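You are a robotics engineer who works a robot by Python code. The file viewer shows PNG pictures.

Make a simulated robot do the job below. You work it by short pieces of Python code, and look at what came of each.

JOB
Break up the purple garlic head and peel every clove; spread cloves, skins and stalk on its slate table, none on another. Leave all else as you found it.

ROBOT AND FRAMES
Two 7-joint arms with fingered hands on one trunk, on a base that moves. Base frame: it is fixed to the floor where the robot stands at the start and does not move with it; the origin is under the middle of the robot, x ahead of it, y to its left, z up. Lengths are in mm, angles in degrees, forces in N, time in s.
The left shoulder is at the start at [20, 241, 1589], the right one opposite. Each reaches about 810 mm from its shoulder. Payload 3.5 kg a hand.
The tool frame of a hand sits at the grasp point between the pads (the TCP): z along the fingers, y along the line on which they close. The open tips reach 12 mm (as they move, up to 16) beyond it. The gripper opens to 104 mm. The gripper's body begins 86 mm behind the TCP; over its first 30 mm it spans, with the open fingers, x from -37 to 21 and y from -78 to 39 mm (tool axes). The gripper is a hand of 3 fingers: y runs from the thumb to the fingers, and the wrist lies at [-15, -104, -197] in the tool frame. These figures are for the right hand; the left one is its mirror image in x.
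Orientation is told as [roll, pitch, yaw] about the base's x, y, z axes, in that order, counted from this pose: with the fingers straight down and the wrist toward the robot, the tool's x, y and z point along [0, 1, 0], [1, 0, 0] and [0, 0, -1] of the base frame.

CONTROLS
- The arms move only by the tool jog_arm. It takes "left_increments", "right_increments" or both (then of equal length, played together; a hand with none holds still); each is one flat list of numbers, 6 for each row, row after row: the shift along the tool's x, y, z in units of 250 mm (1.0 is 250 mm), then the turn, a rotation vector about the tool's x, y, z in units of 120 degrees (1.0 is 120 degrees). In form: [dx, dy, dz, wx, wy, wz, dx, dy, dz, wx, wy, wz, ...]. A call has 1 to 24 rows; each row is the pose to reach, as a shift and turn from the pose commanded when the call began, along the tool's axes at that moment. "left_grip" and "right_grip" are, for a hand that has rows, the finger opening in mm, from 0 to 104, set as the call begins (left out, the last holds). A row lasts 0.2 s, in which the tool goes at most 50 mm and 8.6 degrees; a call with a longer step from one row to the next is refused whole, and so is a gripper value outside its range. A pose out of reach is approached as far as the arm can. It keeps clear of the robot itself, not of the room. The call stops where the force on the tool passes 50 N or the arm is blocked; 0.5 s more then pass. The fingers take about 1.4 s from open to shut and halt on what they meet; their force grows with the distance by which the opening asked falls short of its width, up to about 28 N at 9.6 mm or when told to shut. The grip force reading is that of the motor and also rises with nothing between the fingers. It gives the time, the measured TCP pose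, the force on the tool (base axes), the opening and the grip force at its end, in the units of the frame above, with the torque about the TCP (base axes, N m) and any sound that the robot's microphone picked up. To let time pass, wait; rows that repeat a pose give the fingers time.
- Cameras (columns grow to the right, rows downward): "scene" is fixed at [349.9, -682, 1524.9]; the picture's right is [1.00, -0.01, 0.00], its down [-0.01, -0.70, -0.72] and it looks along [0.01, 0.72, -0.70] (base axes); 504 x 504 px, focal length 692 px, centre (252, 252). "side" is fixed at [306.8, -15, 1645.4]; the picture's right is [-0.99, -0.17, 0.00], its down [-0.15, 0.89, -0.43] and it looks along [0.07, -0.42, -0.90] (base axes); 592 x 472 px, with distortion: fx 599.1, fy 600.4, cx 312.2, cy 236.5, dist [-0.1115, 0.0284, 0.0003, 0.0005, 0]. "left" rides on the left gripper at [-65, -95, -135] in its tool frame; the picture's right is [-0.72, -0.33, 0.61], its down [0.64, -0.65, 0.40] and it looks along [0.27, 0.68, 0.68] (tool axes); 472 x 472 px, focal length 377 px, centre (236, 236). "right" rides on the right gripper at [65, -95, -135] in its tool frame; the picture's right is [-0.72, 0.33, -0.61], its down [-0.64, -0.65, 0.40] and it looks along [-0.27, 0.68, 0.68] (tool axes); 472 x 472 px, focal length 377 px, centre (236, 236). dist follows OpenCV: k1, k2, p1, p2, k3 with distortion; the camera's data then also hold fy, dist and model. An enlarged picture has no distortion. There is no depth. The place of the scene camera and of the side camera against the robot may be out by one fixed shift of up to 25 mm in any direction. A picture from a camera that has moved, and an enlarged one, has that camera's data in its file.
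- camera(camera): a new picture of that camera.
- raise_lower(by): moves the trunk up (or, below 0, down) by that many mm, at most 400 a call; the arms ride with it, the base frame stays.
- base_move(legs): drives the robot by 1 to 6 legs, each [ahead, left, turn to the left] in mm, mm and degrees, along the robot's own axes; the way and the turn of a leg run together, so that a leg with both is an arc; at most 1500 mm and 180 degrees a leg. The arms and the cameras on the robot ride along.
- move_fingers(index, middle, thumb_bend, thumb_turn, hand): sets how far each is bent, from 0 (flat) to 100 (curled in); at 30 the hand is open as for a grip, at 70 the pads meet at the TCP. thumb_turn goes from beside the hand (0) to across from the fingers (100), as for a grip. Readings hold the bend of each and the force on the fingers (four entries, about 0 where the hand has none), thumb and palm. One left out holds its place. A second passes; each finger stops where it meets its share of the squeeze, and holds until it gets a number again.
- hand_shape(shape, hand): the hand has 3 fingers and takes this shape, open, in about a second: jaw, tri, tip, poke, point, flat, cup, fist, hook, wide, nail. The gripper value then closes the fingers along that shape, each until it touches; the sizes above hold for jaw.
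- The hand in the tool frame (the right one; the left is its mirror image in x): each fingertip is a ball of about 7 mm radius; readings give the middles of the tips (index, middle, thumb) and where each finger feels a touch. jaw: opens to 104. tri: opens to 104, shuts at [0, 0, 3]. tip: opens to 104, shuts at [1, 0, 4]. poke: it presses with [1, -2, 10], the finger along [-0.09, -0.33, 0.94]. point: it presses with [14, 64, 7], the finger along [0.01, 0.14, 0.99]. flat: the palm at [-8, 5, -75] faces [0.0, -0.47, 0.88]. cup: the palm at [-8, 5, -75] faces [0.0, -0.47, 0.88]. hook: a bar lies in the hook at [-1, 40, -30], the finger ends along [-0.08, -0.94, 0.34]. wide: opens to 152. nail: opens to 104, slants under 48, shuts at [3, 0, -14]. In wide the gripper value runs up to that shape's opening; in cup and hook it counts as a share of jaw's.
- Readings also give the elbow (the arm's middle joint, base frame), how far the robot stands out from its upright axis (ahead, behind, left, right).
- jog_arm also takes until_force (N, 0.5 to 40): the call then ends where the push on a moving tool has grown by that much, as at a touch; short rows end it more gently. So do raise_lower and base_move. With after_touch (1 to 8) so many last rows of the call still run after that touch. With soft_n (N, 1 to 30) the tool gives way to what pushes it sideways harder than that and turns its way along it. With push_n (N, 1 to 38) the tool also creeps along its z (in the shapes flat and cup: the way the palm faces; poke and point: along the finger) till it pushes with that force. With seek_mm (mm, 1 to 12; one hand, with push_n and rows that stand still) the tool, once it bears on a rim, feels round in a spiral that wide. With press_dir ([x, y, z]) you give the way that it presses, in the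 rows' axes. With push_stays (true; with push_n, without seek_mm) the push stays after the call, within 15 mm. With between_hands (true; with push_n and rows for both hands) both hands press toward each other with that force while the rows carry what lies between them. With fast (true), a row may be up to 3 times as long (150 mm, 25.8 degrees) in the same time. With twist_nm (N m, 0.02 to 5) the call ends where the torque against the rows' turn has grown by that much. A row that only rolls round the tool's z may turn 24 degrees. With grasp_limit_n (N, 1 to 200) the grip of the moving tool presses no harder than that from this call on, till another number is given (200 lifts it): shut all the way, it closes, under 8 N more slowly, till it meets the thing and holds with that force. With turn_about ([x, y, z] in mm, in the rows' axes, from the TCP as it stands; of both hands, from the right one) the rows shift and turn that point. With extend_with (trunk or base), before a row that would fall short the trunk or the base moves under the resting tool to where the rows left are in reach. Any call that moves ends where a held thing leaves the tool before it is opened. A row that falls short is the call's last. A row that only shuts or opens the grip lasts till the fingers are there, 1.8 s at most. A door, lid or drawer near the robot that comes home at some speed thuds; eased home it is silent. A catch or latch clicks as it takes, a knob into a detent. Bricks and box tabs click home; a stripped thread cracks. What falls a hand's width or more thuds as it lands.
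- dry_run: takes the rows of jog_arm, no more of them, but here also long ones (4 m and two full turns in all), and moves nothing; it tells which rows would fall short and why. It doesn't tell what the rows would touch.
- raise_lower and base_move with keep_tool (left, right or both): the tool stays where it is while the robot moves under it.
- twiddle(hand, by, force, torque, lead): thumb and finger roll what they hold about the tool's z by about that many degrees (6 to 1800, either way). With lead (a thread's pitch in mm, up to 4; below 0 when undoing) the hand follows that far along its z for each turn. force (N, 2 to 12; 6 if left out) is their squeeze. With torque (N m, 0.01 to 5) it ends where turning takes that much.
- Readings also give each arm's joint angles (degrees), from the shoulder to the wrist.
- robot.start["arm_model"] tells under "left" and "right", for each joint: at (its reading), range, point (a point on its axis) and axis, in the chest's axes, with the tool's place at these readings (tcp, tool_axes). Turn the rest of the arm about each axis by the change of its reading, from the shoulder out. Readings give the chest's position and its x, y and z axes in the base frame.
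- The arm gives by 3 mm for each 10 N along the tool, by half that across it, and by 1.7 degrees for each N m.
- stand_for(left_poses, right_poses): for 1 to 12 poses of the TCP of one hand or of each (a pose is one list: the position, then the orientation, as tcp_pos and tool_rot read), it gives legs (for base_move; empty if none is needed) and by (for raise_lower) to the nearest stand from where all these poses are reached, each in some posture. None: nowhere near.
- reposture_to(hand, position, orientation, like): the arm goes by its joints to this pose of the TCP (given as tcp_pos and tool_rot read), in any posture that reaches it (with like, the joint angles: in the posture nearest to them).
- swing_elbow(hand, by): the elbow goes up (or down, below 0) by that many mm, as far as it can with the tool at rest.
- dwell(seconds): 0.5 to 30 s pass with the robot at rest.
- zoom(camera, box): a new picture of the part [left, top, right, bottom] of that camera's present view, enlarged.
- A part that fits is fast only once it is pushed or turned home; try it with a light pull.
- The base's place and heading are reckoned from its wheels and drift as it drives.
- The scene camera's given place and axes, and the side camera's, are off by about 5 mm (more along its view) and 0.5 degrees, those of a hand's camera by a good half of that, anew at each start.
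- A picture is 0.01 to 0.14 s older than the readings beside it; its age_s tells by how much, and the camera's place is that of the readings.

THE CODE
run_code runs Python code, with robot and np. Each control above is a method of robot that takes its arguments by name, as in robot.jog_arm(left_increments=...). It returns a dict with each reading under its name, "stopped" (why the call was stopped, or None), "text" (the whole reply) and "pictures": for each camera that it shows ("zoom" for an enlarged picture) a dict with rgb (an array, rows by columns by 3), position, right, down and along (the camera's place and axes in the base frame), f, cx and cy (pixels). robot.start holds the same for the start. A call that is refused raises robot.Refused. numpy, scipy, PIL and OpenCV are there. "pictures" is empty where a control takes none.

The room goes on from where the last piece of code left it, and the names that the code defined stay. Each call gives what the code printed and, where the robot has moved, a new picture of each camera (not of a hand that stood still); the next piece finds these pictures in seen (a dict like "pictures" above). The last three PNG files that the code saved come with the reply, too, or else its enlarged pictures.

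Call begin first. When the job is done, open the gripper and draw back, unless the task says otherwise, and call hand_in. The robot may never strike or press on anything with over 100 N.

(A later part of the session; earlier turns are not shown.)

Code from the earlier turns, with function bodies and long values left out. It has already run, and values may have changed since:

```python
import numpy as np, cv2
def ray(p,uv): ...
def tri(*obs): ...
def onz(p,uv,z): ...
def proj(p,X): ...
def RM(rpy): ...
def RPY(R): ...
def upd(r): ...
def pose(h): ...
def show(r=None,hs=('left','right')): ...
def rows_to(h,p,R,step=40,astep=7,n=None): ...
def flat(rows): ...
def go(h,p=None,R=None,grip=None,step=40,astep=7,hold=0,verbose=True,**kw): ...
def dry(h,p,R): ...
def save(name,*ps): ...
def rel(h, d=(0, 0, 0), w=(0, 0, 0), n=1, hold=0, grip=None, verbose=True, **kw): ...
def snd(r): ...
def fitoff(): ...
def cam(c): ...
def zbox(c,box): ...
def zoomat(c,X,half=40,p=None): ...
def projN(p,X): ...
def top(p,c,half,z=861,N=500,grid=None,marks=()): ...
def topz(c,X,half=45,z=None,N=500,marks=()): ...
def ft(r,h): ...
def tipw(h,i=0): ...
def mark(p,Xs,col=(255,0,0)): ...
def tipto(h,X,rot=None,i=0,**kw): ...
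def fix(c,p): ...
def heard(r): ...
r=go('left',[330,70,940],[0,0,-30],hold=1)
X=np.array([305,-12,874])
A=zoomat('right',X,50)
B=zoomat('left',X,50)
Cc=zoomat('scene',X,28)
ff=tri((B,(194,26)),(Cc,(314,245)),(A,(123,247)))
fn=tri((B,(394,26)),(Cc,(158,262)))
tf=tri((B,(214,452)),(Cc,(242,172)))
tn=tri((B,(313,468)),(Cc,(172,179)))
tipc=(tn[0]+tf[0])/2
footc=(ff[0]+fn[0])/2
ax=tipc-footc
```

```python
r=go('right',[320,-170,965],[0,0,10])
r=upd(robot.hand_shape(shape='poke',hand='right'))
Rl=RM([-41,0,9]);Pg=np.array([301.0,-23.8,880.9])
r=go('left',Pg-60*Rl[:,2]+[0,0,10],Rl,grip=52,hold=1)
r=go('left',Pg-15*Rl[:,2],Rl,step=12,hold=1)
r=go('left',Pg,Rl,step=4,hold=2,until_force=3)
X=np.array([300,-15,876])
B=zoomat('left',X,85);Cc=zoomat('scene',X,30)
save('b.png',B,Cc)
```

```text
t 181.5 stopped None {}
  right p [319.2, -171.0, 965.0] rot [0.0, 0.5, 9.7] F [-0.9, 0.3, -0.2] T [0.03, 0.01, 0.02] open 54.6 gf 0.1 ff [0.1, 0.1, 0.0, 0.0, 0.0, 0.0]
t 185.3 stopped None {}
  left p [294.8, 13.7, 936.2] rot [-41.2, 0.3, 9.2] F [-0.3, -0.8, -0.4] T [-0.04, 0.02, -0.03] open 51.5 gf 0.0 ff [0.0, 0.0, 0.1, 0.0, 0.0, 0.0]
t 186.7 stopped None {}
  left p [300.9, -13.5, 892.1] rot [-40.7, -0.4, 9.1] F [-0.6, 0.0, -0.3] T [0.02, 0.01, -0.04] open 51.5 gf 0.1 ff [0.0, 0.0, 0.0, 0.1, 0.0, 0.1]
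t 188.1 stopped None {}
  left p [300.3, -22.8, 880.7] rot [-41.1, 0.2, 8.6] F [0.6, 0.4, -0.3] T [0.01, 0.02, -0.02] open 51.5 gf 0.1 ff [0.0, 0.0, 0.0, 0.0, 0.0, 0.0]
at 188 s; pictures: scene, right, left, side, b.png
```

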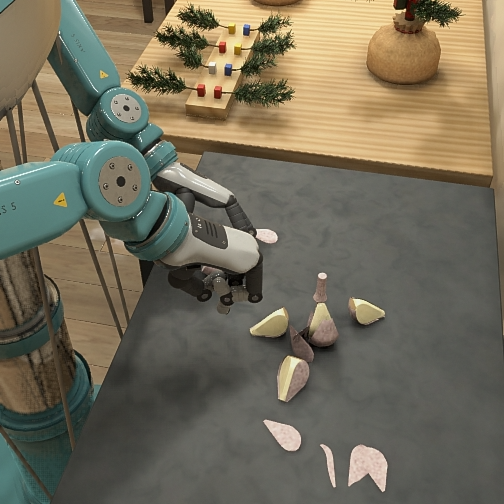

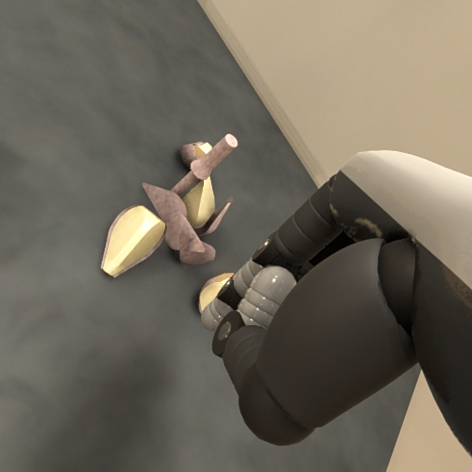

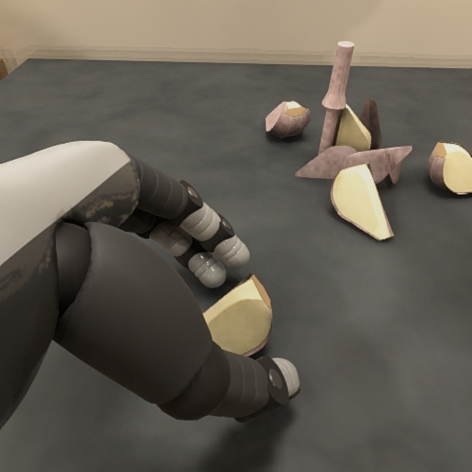

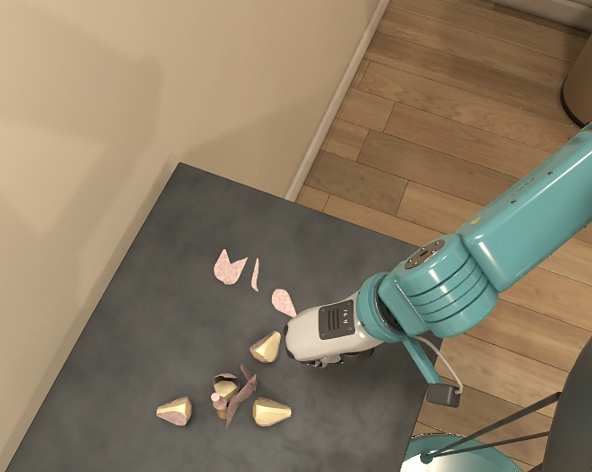

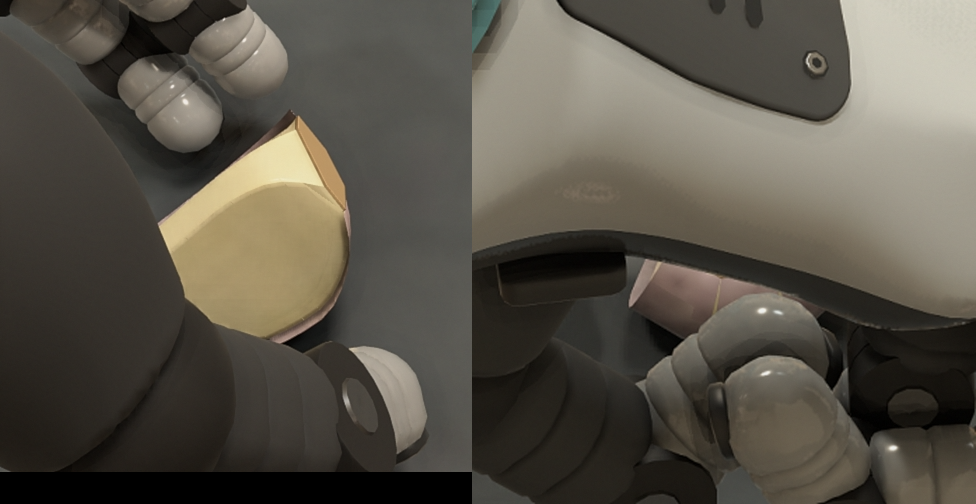

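```python
Rr=RM([48,0,9])
r=tipto('right',[310,-85,925],[48,0,9],step=15,astep=5,hold=1)
r=rel('left',hold=6,grip=15,grasp_limit_n=3);ft(r,'left')
A=zoomat('right',X,60);B=zoomat('left',X,75)
save('b.png',A,B)
```

```text
t 190.7 stopped None {}
  right p [309.1, -87.9, 924.3] rot [48.0, 0.0, 8.9] F [0.0, 0.3, -0.5] T [0.02, -0.02, -0.01] open 0.0 gf 0.1 ff [0.0, 0.0, 0.0, 0.0, 0.0, 0.1]
t 192.8 stopped None {}
  left p [300.4, -22.5, 881.0] rot [-41.1, 0.2, 8.6] F [1.2, 0.8, 1.4] T [0.03, -0.02, 0.01] open 21.3 gf 3.0 ff [1.0, 2.1, 0.2, 0.1, 1.5, 0.0]
   tips [[-6.5, 14.5, 3.9], [10.9, 16.8, 4.4], [0.2, -19.2, 2.7]] touch [[-4.1, 10.5, 6.8], [11.4, 14.0, 9.7], [0.2, -14.3, 5.6]]
at 193 s; pictures: scene, right, left, side, b.png
```

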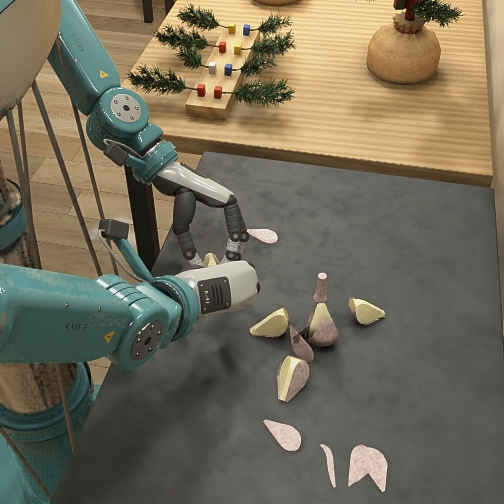

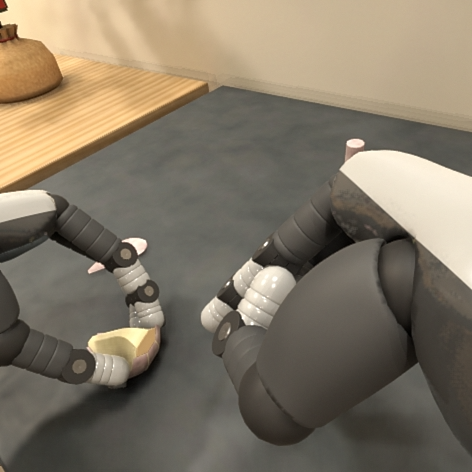

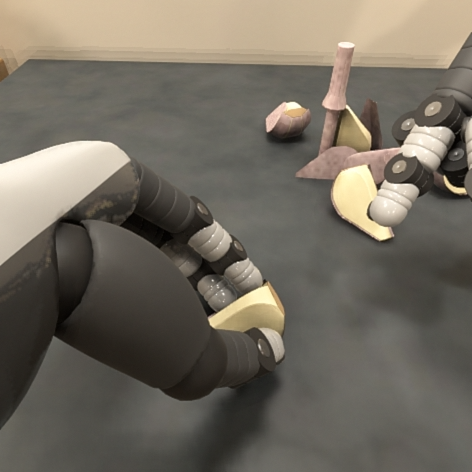

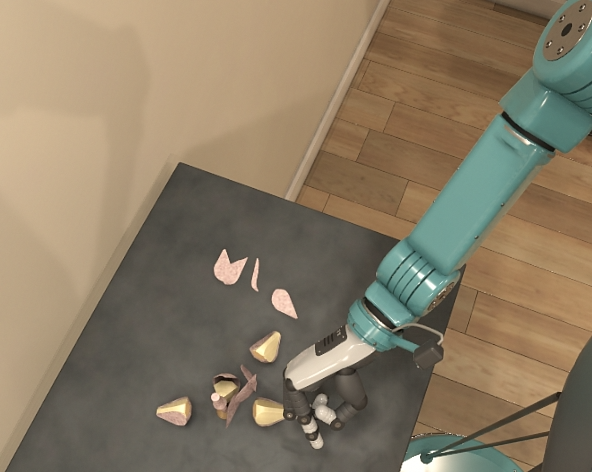

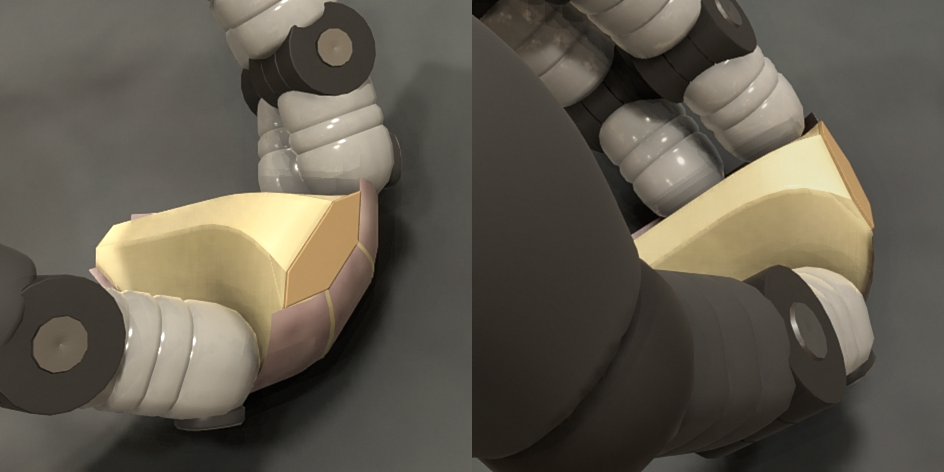

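```python
r=rel('left',hold=5,grip=56)
r=rel('left',-35*Rl[:,2],n=3)
r=upd(robot.hand_shape(shape='tip',hand='left'))
r=rel('left',hold=5,grip=52);ft(r,'left')
X=np.array([301,-22,876])
A=zoomat('right',X,55);B=zoomat('left',X,60)
r=tipto('right',[400,-100,960],[20,0,25],step=15,astep=5,hold=1)
Cc=zoomat('scene',X,25)
save('b.png',A,B,Cc)
```

```text
t 195.4 stopped None {}
  left p [300.2, -22.9, 880.7] rot [-41.1, 0.2, 8.6] F [-0.2, -0.2, 0.5] T [0.01, 0.0, 0.01] open 54.6 gf 0.1 ff [0.1, 0.1, 0.0, 0.0, 0.0, 0.1]
t 196.4 stopped None {}
  left p [297.0, 0.5, 906.7] rot [-40.9, 0.2, 8.5] F [0.3, 1.4, -0.3] T [-0.03, -0.01, 0.0] open 54.6 gf 0.1 ff [0.2, 0.0, 0.0, 0.1, 0.0, 0.1]
t 199.7 stopped None {}
  left p [296.0, -2.2, 907.3] rot [-41.0, 0.1, 8.6] F [-0.3, 0.3, 0.2] T [0.01, 0.05, 0.03] open 53.1 gf 0.1 ff [0.0, 0.0, 0.0, 0.0, 0.0, 0.1]
   tips [[0.2, 32.6, 4.4], [8.8, -4.6, -47.0], [0.7, -34.1, 2.8]] touch None
t 201.5 stopped None {}
  right p [399.4, -103.0, 962.5] rot [19.9, -0.4, 25.1] F [-0.1, 0.6, -0.5] T [-0.02, 0.0, 0.0] open 0.0 gf 0.1 ff [0.1, 0.0, 0.1, 0.0, 0.0, 0.0]
at 202 s; pictures: scene, right, left, side, b.png
```

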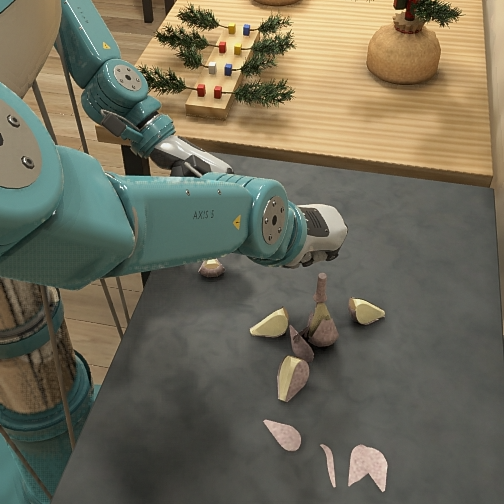

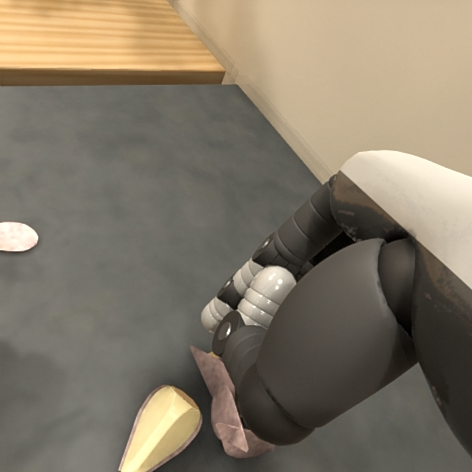

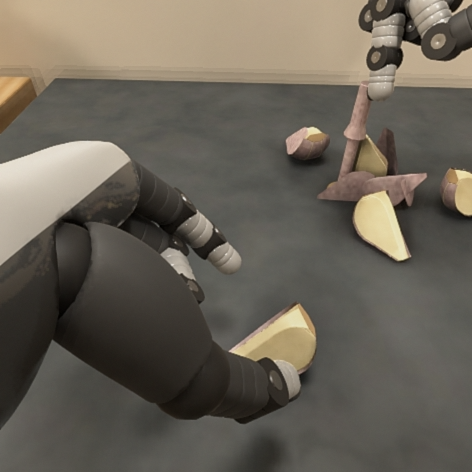

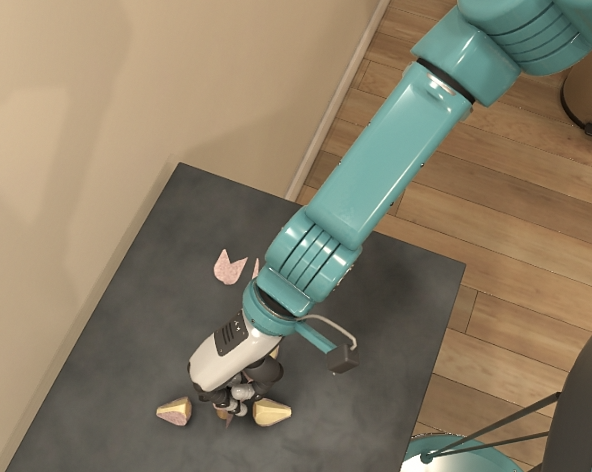

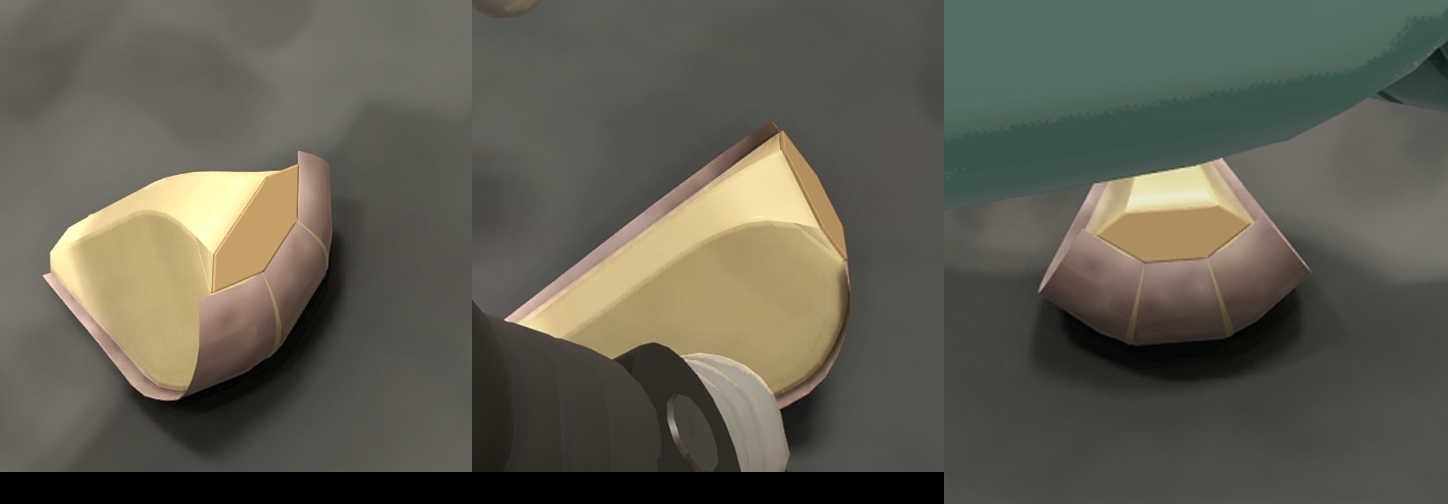

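```python
wn=tri((A,(185,396)),(Cc,(94,291)));fn=tri((A,(200,301)),(Cc,(144,228)));ff=tri((A,(299,151)),(B,(301,122)),(Cc,(315,213)))
print(wn,fn,ff, onz(A,(43,275),865),onz(Cc,(366,270),wn[0][2]))
print('foot disc',tri((A,(260,175)),(Cc,(1228-944,207))),tri((A,(213,254)),(Cc,(1124-944,212))),tri((A,(264,270)),(Cc,(1144-944,262))))
```

```text
(array([279.6, -31.1, 878. ]), array([1.4, 1.4])) (array([286.9, -32.6, 890.9]), array([1.5, 1.5])) (array([309. , -30.8, 891.4]), array([1.2, 1. , 1.6])) [287.9   9.4 865. ] [315.5 -25.9 878. ]
foot disc (array([305. , -27.6, 890.2]), array([0.9, 0.9])) (array([291.8, -31.7, 893.2]), array([1.1, 1.1])) (array([294.3, -36.6, 889.1]), array([1.2, 1.2]))
at 202 s; pictures: none, as the robot has not moved
```

```python
r=tipto('right',[350,-100,965],[30,0,15],step=15,astep=5)
r=tipto('right',[308,-85,925],[48,0,7],step=15,astep=5,hold=1)
Rl=RM([-38,0,7]);Pg=np.array([297.6,-27,874.4])-3.6*Rl[:,2]
r=go('left',Pg-10*Rl[:,2],Rl,step=8,hold=1)
r=go('left',Pg,Rl,step=4,hold=2,until_force=3)
r=rel('left',hold=6,grip=15,grasp_limit_n=3);ft(r,'left')
A=zoomat('right',X,55);B=zoomat('left',X,75)
save('b.png',A,B)
```

```text
t 202.8 stopped None {}
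  right p [350.0, -103.8, 966.4] rot [29.9, 0.0, 15.0] F [-0.1, 0.0, 0.3] T [0.02, -0.01, -0.03] open 0.0 gf 0.0 ff [0.0, 0.1, 0.0, 0.0, 0.1, 0.0]
t 204.2 stopped None {}
  right p [308.1, -87.4, 925.5] rot [48.4, 0.2, 7.0] F [0.8, 0.3, 0.0] T [0.01, -0.04, 0.01] open 0.0 gf 0.1 ff [0.0, 0.0, 0.1, 0.0, 0.0, 0.0]
t 205.6 stopped None {}
  left p [297.4, -17.5, 884.3] rot [-38.2, 0.0, 7.2] F [-0.1, -1.2, 0.5] T [0.04, -0.04, -0.01] open 53.1 gf 0.0 ff [0.0, 0.0, 0.0, 0.0, 0.0, 0.0]
t 206.8 stopped None {}
  left p [295.2, -23.9, 877.9] rot [-38.1, 0.0, 6.9] F [0.2, -0.7, 1.0] T [0.02, -0.01, -0.01] open 53.1 gf 0.0 ff [0.0, 0.1, 0.1, 0.0, 0.0, 0.0]
t 208.8 stopped None {}
  left p [295.2, -23.7, 878.0] rot [-38.1, 0.0, 6.9] F [0.5, -0.3, 1.6] T [0.0, -0.01, 0.02] open 19.2 gf 3.1 ff [2.4, 0.1, 0.0, 0.0, 2.4, 0.0]
   tips [[-0.6, 14.7, 3.5], [8.9, -4.8, -51.6], [0.5, -18.7, 3.3]] touch [[1.6, 9.6, 8.0], None, [2.2, -13.9, 6.1]]
at 209 s; pictures: scene, right, left, side, b.png
```

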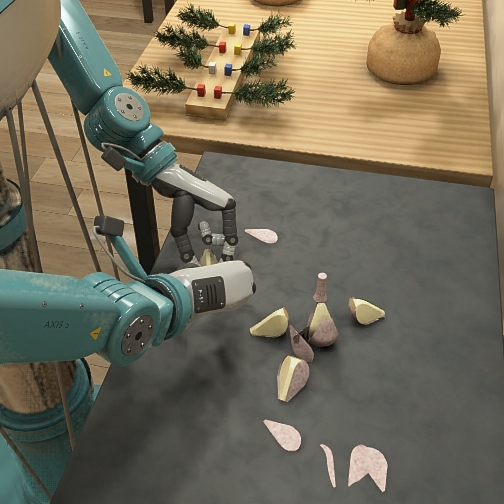

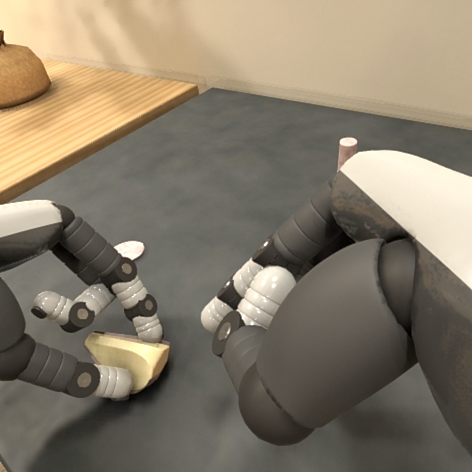

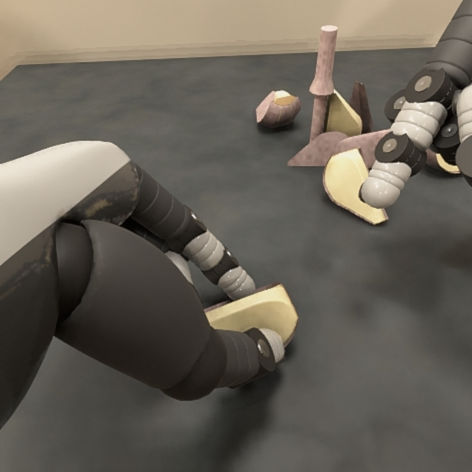

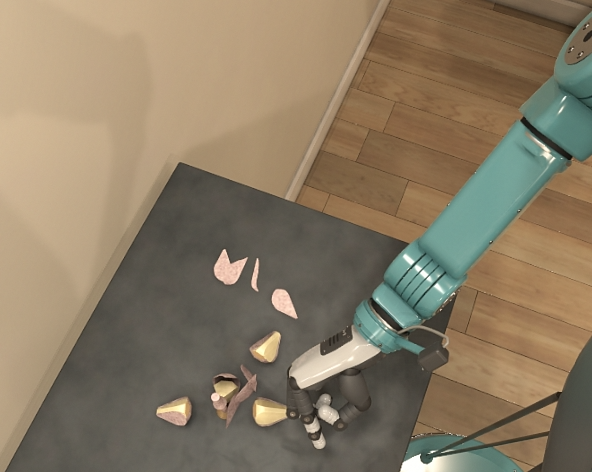

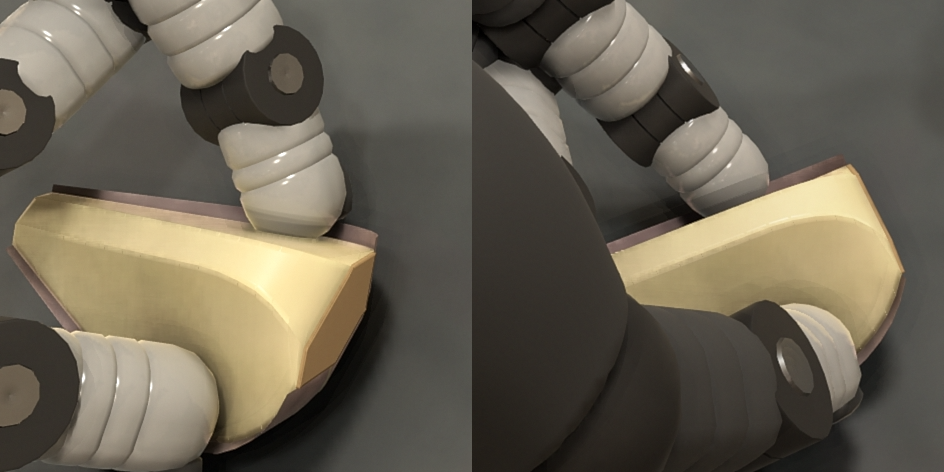

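```python
r=rel('left',hold=4,grip=50)
A=zoomat('right',X,55);B=zoomat('left',X,75)
save('a.png',A,B)
r=go('left',[297.5,-26,868],Rl,step=1.5,until_force=2);ft(r,'left');print(tipw('left',0),tipw('left',2))
A=zoomat('right',X,55);B=zoomat('left',X,75)
save('b.png',A,B)
```

```text
t 211.0 stopped None {}
  left p [295.3, -23.8, 877.9] rot [-38.1, 0.0, 6.9] F [-0.8, 0.6, 0.5] T [0.03, -0.03, -0.04] open 49.7 gf 0.1 ff [0.1, 0.0, 0.0, 0.0, 0.0, 0.1]
t 212.8 stopped stopped in row 6 (left hand): the force on the tool changed by as much as was asked; the commanded pose now lies on the row's line, as far along as the tool got {}
  left p [298.3, -26.4, 872.1] rot [-38.1, 0.1, 6.7] F [0.4, -0.9, 1.8] T [0.0, 0.01, -0.01] open 49.9 gf 0.1 ff [0.3, 0.0, 0.0, 0.0, 0.7, 0.0]
   tips [[0.1, 31.8, 3.8], [9.4, -3.9, -47.1], [-0.3, -32.8, 2.9]] touch [None, None, [4.9, -35.5, 11.3]]
[330.1 -24.9 869. ] [266.  -32.2 870.1]
at 213 s; pictures: scene, left, side, a.png, b.png
```

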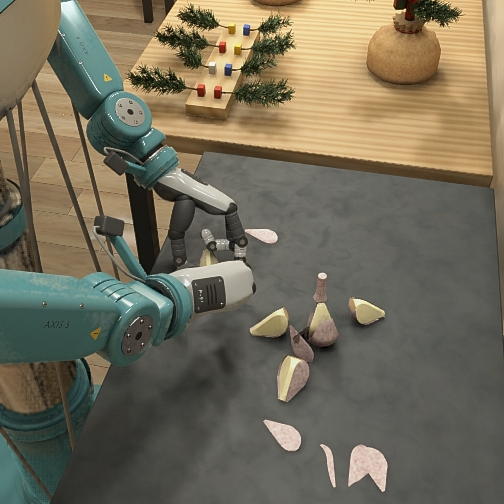

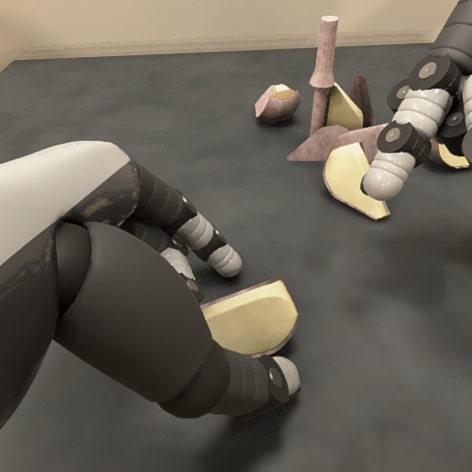

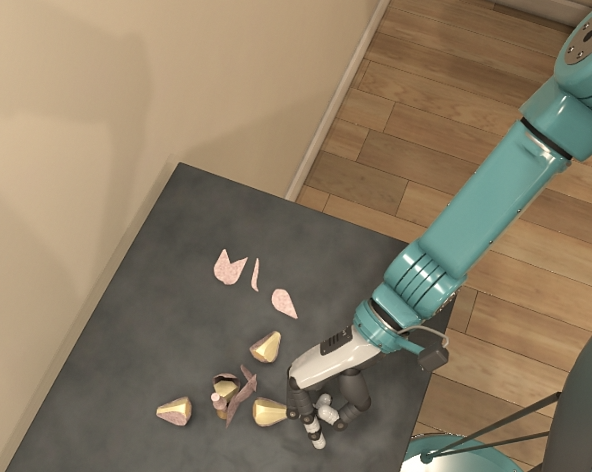

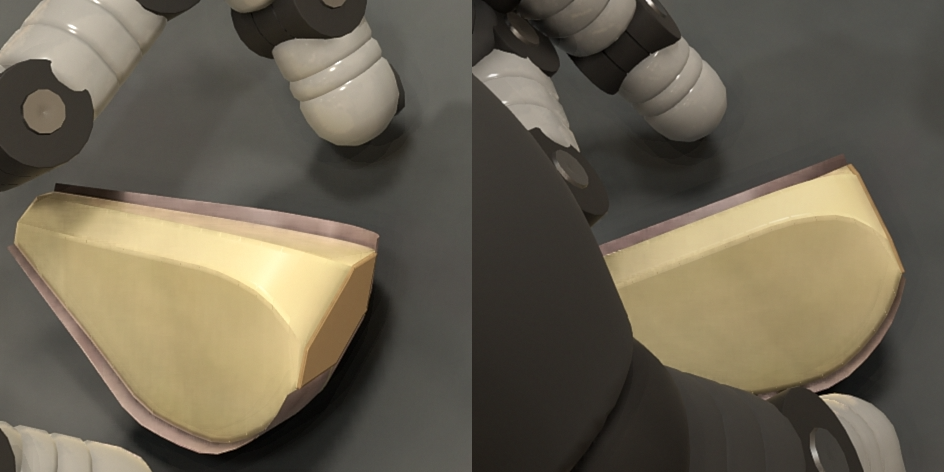

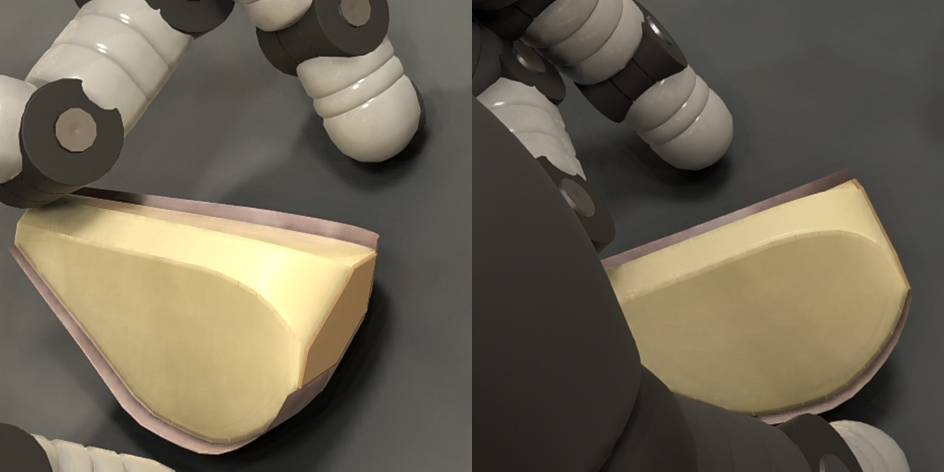

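```python
fn=tri((A,(299,390)),(B,(437,292)));ff=tri((A,(378,235)),(B,(375,168)));print(fn,ff)
print('near rim',[onz(A,uv,869) for uv in [(160,432),(215,453),(262,437)]])
footc=(fn[0]+ff[0])/2;d=ff[0]-fn[0];yw=np.degrees(np.arctan2(d[1],d[0]));print(footc,yw)
```

```text
(array([284.1, -46. , 878.6]), array([0.3, 0.3])) (array([306.4, -43.8, 879.7]), array([0.7, 0.7]))
near rim [array([275.2, -25.9, 869. ]), array([275.8, -34.9, 869. ]), array([280.1, -39.5, 869. ])]
[295.3 -44.9 879.1] 5.602442431032832
at 213 s; pictures: none, as the robot has not moved
```

```python
Rl=RM([-28,0,6]);Pg=np.array([294.3,-31,869.8])-3.4*Rl[:,2];print(Pg)
r=go('left',Pg+[0,0,4],Rl,step=4,astep=3)
r=go('left',Pg,Rl,step=2,hold=2)
r=rel('left',hold=6,grip=15,grasp_limit_n=3);ft(r,'left')
A=zoomat('right',[295,-28,876],55);B=zoomat('left',[295,-28,876],75)
save('b.png',A,B)
```

```text
[294.1 -29.4 872.8]
t 213.9 stopped None {}
  left p [294.0, -29.6, 876.0] rot [-27.6, 0.1, 6.4] F [-0.9, 0.4, -0.9] T [-0.04, 0.0, -0.01] open 49.9 gf 0.1 ff [0.0, 0.1, 0.1, 0.1, 0.0, 0.0]
t 214.8 stopped None {}
  left p [293.5, -28.9, 874.1] rot [-28.1, 0.3, 5.9] F [0.4, 0.7, 0.2] T [0.02, 0.01, -0.03] open 49.9 gf 0.0 ff [0.0, 0.0, 0.0, 0.0, 0.1, 0.0]
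t 217.0 stopped None {}
  left p [294.0, -28.4, 874.6] rot [-28.2, 0.2, 5.9] F [0.4, -0.9, 3.2] T [0.0, -0.02, 0.0] open 25.6 gf 3.2 ff [3.6, 0.0, 0.0, 0.0, 1.8, 0.1]
   tips [[0.0, 18.3, 3.6], [9.2, -2.3, -52.7], [-0.2, -21.7, 2.1]] touch [[1.0, 15.0, 6.6], None, [1.0, -16.7, 6.3]]
at 217 s; pictures: scene, left, side, b.png
```

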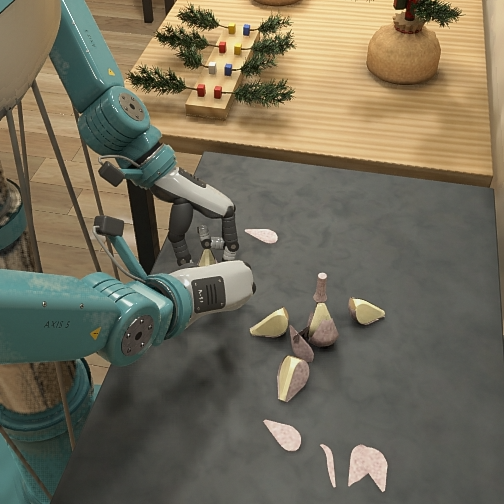

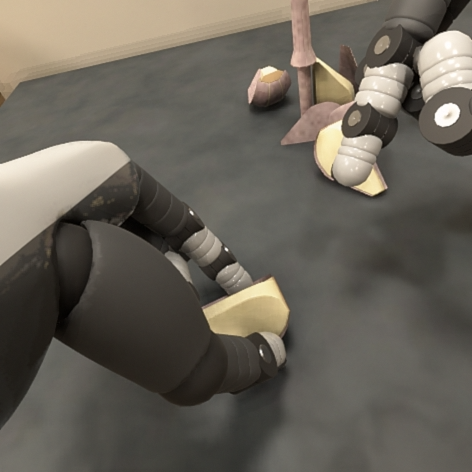

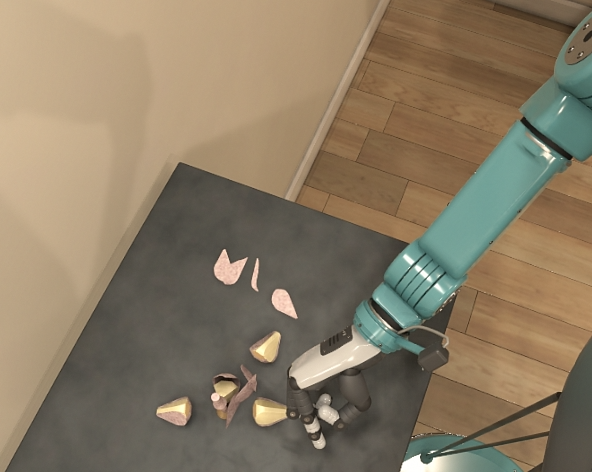

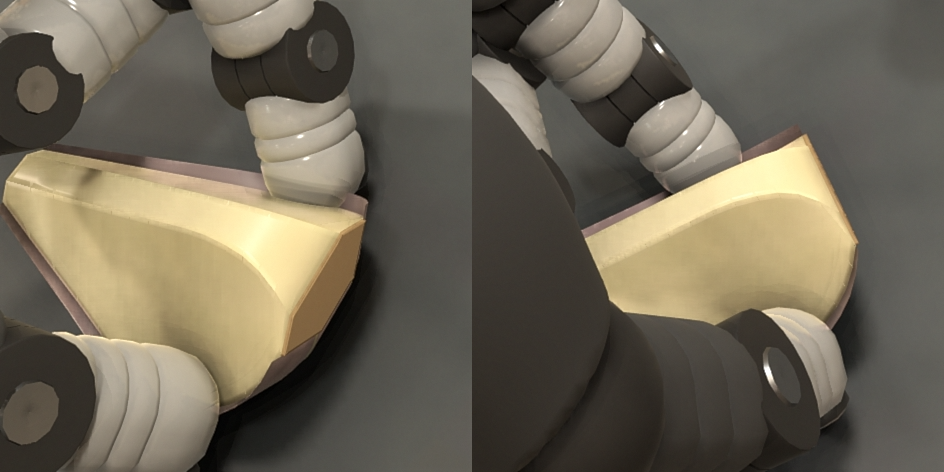

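```python
r=rel('left',hold=3,grip=46)
r=rel('left',(0,-1,-2.4),n=2,hold=2)
r=rel('left',hold=6,grip=22,grasp_limit_n=4);ft(r,'left')
A=zoomat('right',[295,-28,876],55);B=zoomat('left',[295,-28,876],75)
save('b.png',A,B)
```

```text
t 218.8 stopped None {}
  left p [293.7, -28.4, 873.6] rot [-28.1, 0.2, 5.9] F [0.5, -1.0, 0.0] T [0.03, -0.04, -0.02] open 45.4 gf 0.1 ff [0.0, 0.0, 0.0, 0.0, 0.1, 0.1]
t 219.7 stopped None {}
  left p [293.7, -29.7, 871.7] rot [-28.1, 0.1, 5.9] F [0.0, 1.8, 4.9] T [0.0, 0.06, 0.0] open 48.0 gf 0.1 ff [0.8, 0.1, 0.1, 0.1, 3.1, 0.0]
t 221.3 stopped None {}
  left p [293.5, -30.2, 872.1] rot [-28.1, 0.2, 5.8] F [-0.9, 1.2, 4.8] T [0.0, 0.05, -0.02] open 29.2 gf 4.1 ff [3.3, 0.0, 0.0, 0.0, 5.7, 0.0]
   tips [[0.0, 21.1, 4.7], [8.2, -3.2, -55.0], [-0.3, -22.5, 2.7]] touch [[0.9, 16.3, 6.3], None, [1.6, -19.0, 7.6]]
at 221 s; pictures: scene, left, side, b.png
```

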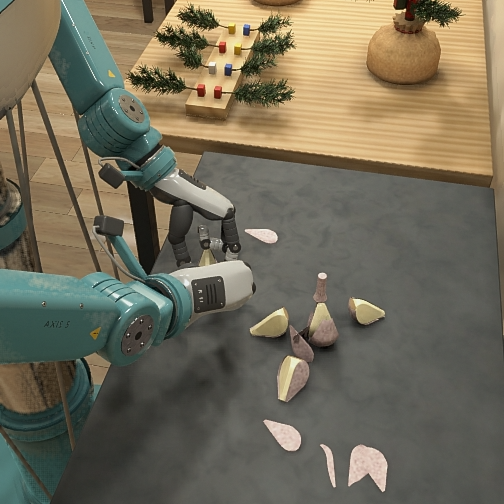

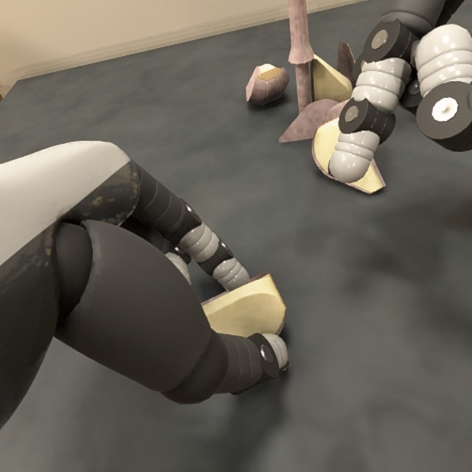

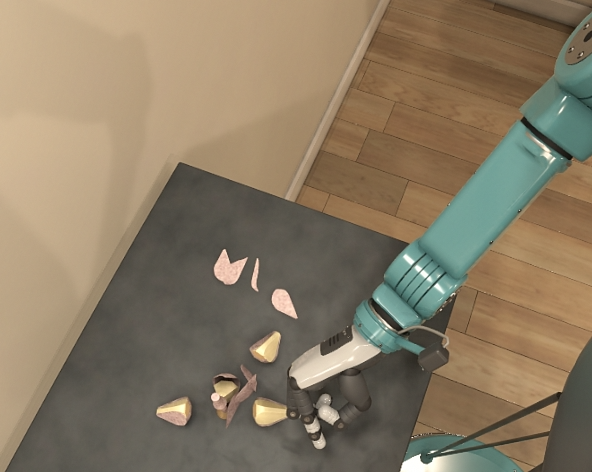

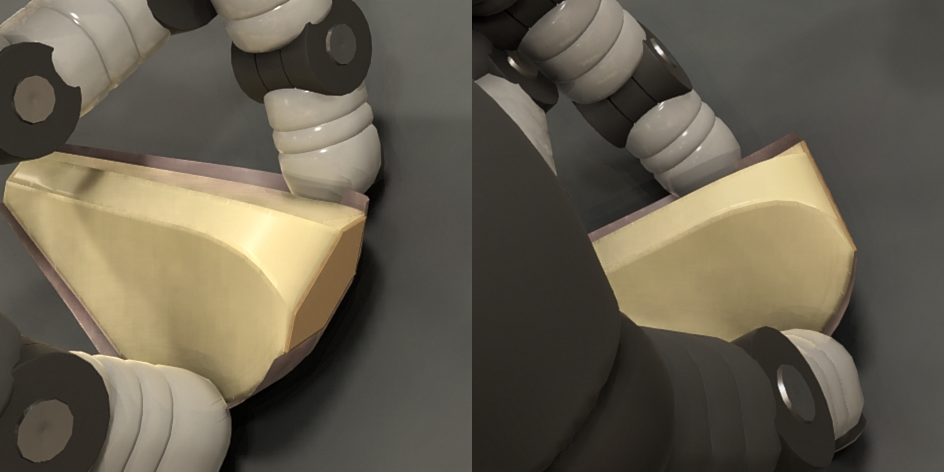

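```python
r=rel('left',(0,0,0.6),hold=3,grip=18,grasp_limit_n=7);ft(r,'left')
r=tipto('right',[298,-68,890],[48,0,6],step=8,hold=1)
r=tipto('right',[296.3,-58,881],[48,0,6],step=4,hold=2);print(tipw('right'))
A=zoomat('right',[295,-38,876],70);B=zoomat('left',[295,-38,876],75)
save('b.png',A,B)
```

```text
t 222.3 stopped None {}
  left p [293.7, -29.2, 873.5] rot [-28.1, 0.1, 5.8] F [0.1, 0.9, 3.7] T [-0.04, 0.0, -0.02] open 28.8 gf 5.0 ff [4.0, 0.1, 0.0, 0.0, 4.5, 0.0]
   tips [[0.5, 19.9, 3.2], [8.2, -3.2, -55.0], [-0.3, -22.5, 2.7]] touch [[1.1, 16.0, 5.9], None, [-0.2, -17.0, 5.7]]
t 223.9 stopped None {}
  right p [298.1, -69.9, 890.6] rot [48.1, -0.1, 6.0] F [-0.2, 0.0, 0.6] T [-0.02, 0.01, 0.01] open 0.0 gf 0.1 ff [0.0, 0.0, 0.0, 0.0, 0.1, 0.1]
t 225.2 stopped None {}
  right p [295.3, -62.0, 882.4] rot [47.9, 0.3, 6.0] F [-0.2, -0.3, 0.6] T [0.02, 0.0, 0.02] open 0.0 gf 0.1 ff [0.0, 0.0, 0.1, 0.0, 0.0, 0.0]
[296.3 -58.7 881.8]
at 225 s; pictures: scene, right, side, b.png
```

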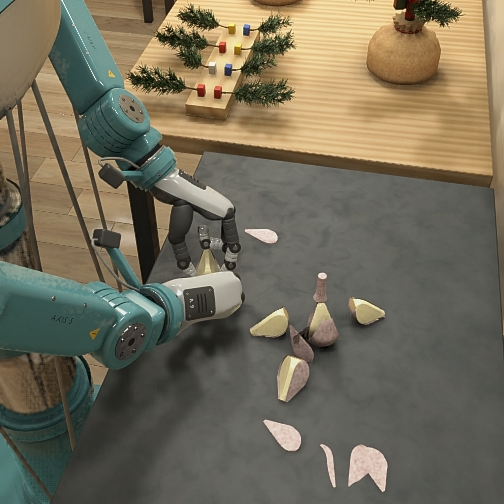

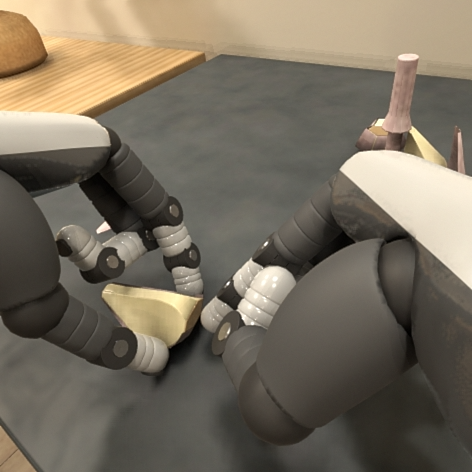

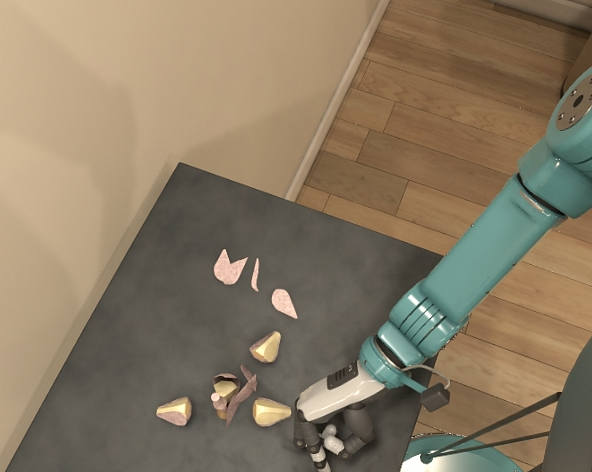

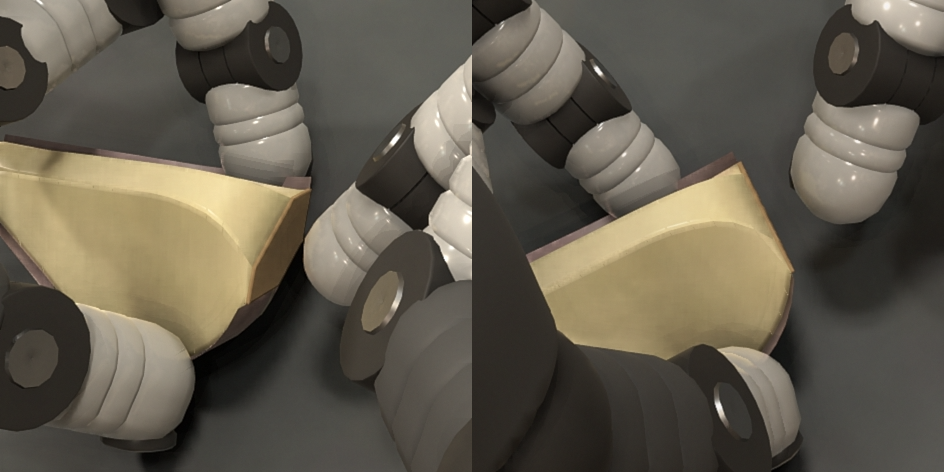

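```python
r=rel('right',(-0.6,6,-1),n=3,hold=1)
for i in range(5):
    r=rel('right',(-0.2,2,0),n=1,hold=1);show(r,'left');ft(r,'right')
    if heard(r) or r['stopped'] or abs(r['right_wrist_force'][1])>8:break
A=zoomat('right',[295,-30,876],80);B=zoomat('left',[295,-30,876],80)
save('b.png',A,B)
```

```text
t 226.1 stopped None {}
  right p [295.8, -56.9, 881.0] rot [47.9, 0.3, 6.0] F [-0.6, -1.4, 0.5] T [0.03, 0.03, 0.01] open 0.0 gf 0.0 ff [2.0, 0.0, 0.0, 0.1, 0.0, 0.1]
t 226.6 stopped None {}
  right p [295.8, -56.5, 880.6] rot [47.9, 0.3, 5.9] F [0.8, -5.1, 1.7] T [-0.01, 0.0, 0.0] open 0.0 gf 0.0 ff [4.5, 0.0, 0.0, 0.0, 0.0, 0.0]
t 226.6 stopped None {}
  left p [293.7, -29.4, 873.5] rot [-28.0, 0.1, 5.8] F [0.3, 0.8, 5.0] T [-0.01, -0.05, -0.02] open 28.8 gf 5.0 ff [4.1, 0.0, 0.0, 0.2, 4.5, 0.0]
   tips [[2.8, 0.5, 2.9], [-9.0, -4.1, -46.9], [6.0, -2.3, -40.6]] touch [[5.5, 3.5, 11.2], None, None]
t 227.2 stopped None {}
  right p [294.7, -56.0, 881.6] rot [47.9, 0.2, 5.7] F [1.6, -4.7, 2.5] T [-0.02, -0.02, -0.02] open 0.0 gf 0.1 ff [5.3, 0.1, 0.0, 0.1, 0.0, 0.0]
t 227.2 stopped None {}
  left p [293.7, -28.8, 873.2] rot [-28.0, 0.1, 5.8] F [-0.5, 1.0, 3.6] T [0.0, 0.02, -0.01] open 29.2 gf 6.0 ff [4.2, 0.0, 0.1, 0.0, 4.9, 0.0]
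   tips [[2.8, 0.5, 2.9], [-9.0, -4.1, -46.9], [6.0, -2.3, -40.6]] touch [[4.5, 4.1, 10.6], None, None]
t 228.1 stopped None {}
  right p [295.1, -49.8, 879.8] rot [47.9, 0.3, 6.0] F [0.4, 0.3, 0.3] T [0.04, 0.01, -0.01] open 0.0 gf 0.1 ff [0.1, 0.0, 0.0, 0.0, 0.0, 0.0]
t 228.1 stopped None {}
  left p [294.4, -29.5, 871.5] rot [-28.0, 0.1, 5.8] F [-0.6, -0.4, -0.3] T [-0.03, -0.01, 0.04] open 20.4 gf 4.0 ff [0.0, 0.0, 0.1, 0.0, 0.0, 0.0]
   tips [[1.8, 0.7, 2.5], [-9.0, -4.1, -46.9], [6.0, -2.3, -40.6]] touch None
t 228.8 stopped stopped in row 1 (left hand): the held thing left the tool; the commanded pose is now the measured one {}
  right p [294.9, -49.9, 880.3] rot [47.8, 0.4, 6.0] F [0.2, 0.1, 0.9] T [-0.03, -0.01, -0.02] open 0.0 gf 0.1 ff [0.1, 0.1, 0.0, 0.0, 0.2, 0.1]
t 228.8 stopped stopped in row 1 (left hand): the held thing left the tool; the commanded pose is now the measured one {}
  left p [295.4, -30.5, 874.3] rot [-28.0, 0.1, 5.8] F [0.5, 0.4, 4.6] T [0.11, 0.0, -0.05] open 16.7 gf 0.1 ff [0.0, 4.7, 0.0, 0.0, 0.0, 0.0]
   tips [[1.8, 0.7, 2.5], [-9.0, -4.1, -46.9], [6.0, -2.3, -40.6]] touch None
at 229 s; pictures: scene, right, left, side, b.png
```

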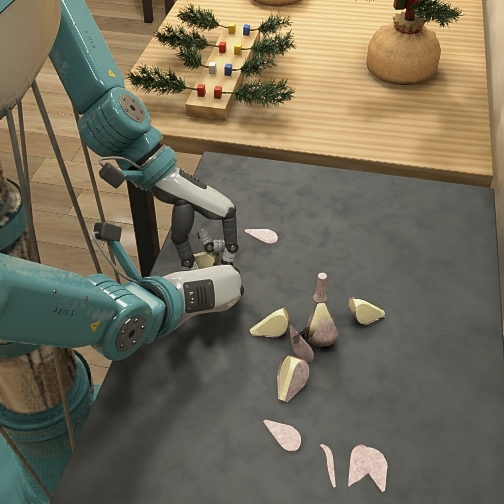

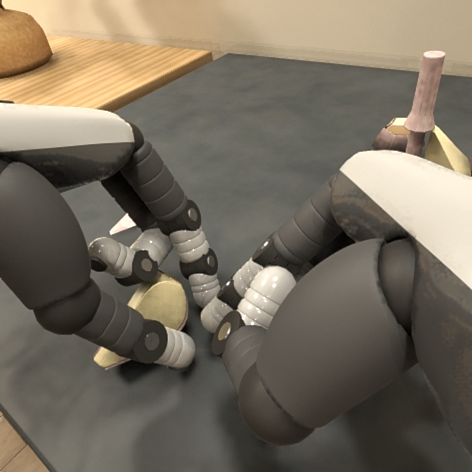

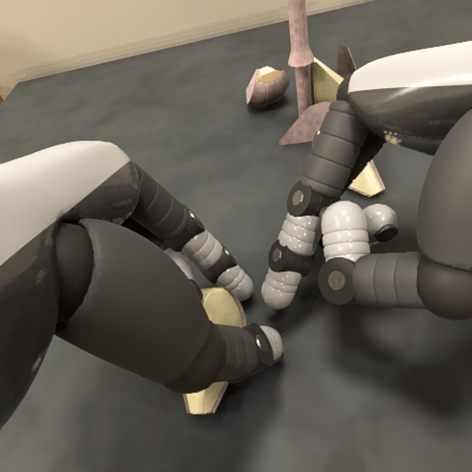

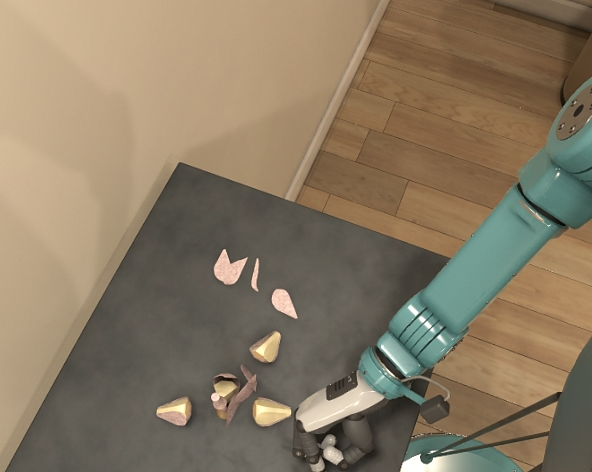

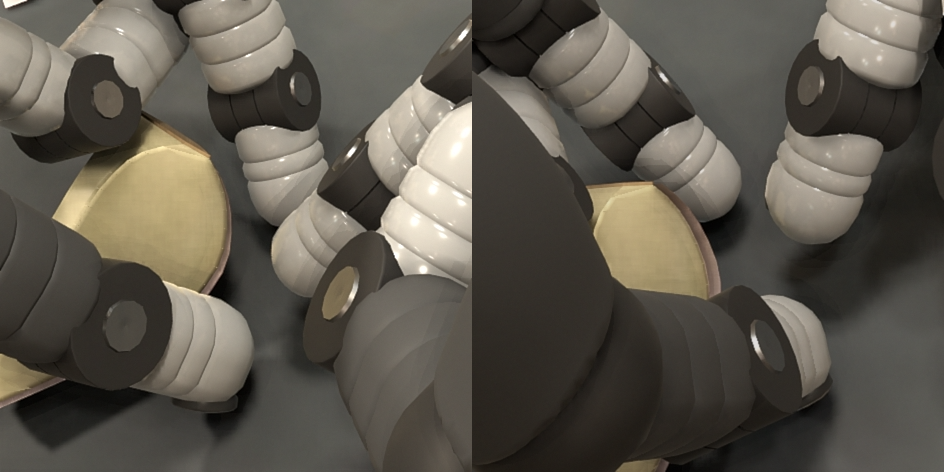

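```python
r=rel('right',(0,-25,20),n=3)
r=rel('left',(0,0,8),n=4,hold=1)
r=rel('left',(0,8,45),n=5,grip=50)
r=tipto('right',[310,-95,930],[48,0,6],step=10,hold=1)
X=np.array([285,-5,872])
A=zoomat('right',X,60);B=zoomat('left',X,70)
save('b.png',A,B)
```

```text
t 230.2 stopped None {}
  right p [294.2, -75.1, 900.0] rot [47.7, 0.4, 6.0] F [-0.4, 0.1, 0.0] T [0.01, -0.03, 0.03] open 0.0 gf 0.3 ff [0.0, 0.1, 0.0, 0.0, 0.1, 0.0]
t 231.3 stopped None {}
  left p [294.5, -31.0, 879.0] rot [-28.1, 0.1, 5.9] F [-0.1, 0.8, -0.1] T [0.05, -0.03, -0.01] open 16.4 gf 0.0 ff [0.1, 0.0, 0.1, 0.1, 0.1, 0.0]
t 232.8 stopped None {}
  left p [294.0, -21.9, 926.4] rot [-27.9, 0.2, 5.9] F [0.3, -0.1, -0.1] T [0.03, -0.02, 0.02] open 46.5 gf 0.0 ff [0.1, 0.0, 0.0, 0.0, 0.0, 0.0]
t 234.2 stopped None {}
  right p [308.7, -99.2, 931.3] rot [48.2, -0.2, 5.9] F [0.3, 0.1, 0.0] T [-0.03, 0.03, -0.03] open 0.0 gf 0.1 ff [0.0, 0.0, 0.0, 0.0, 0.0, 0.0]
at 234 s; pictures: scene, right, left, side, b.png
```

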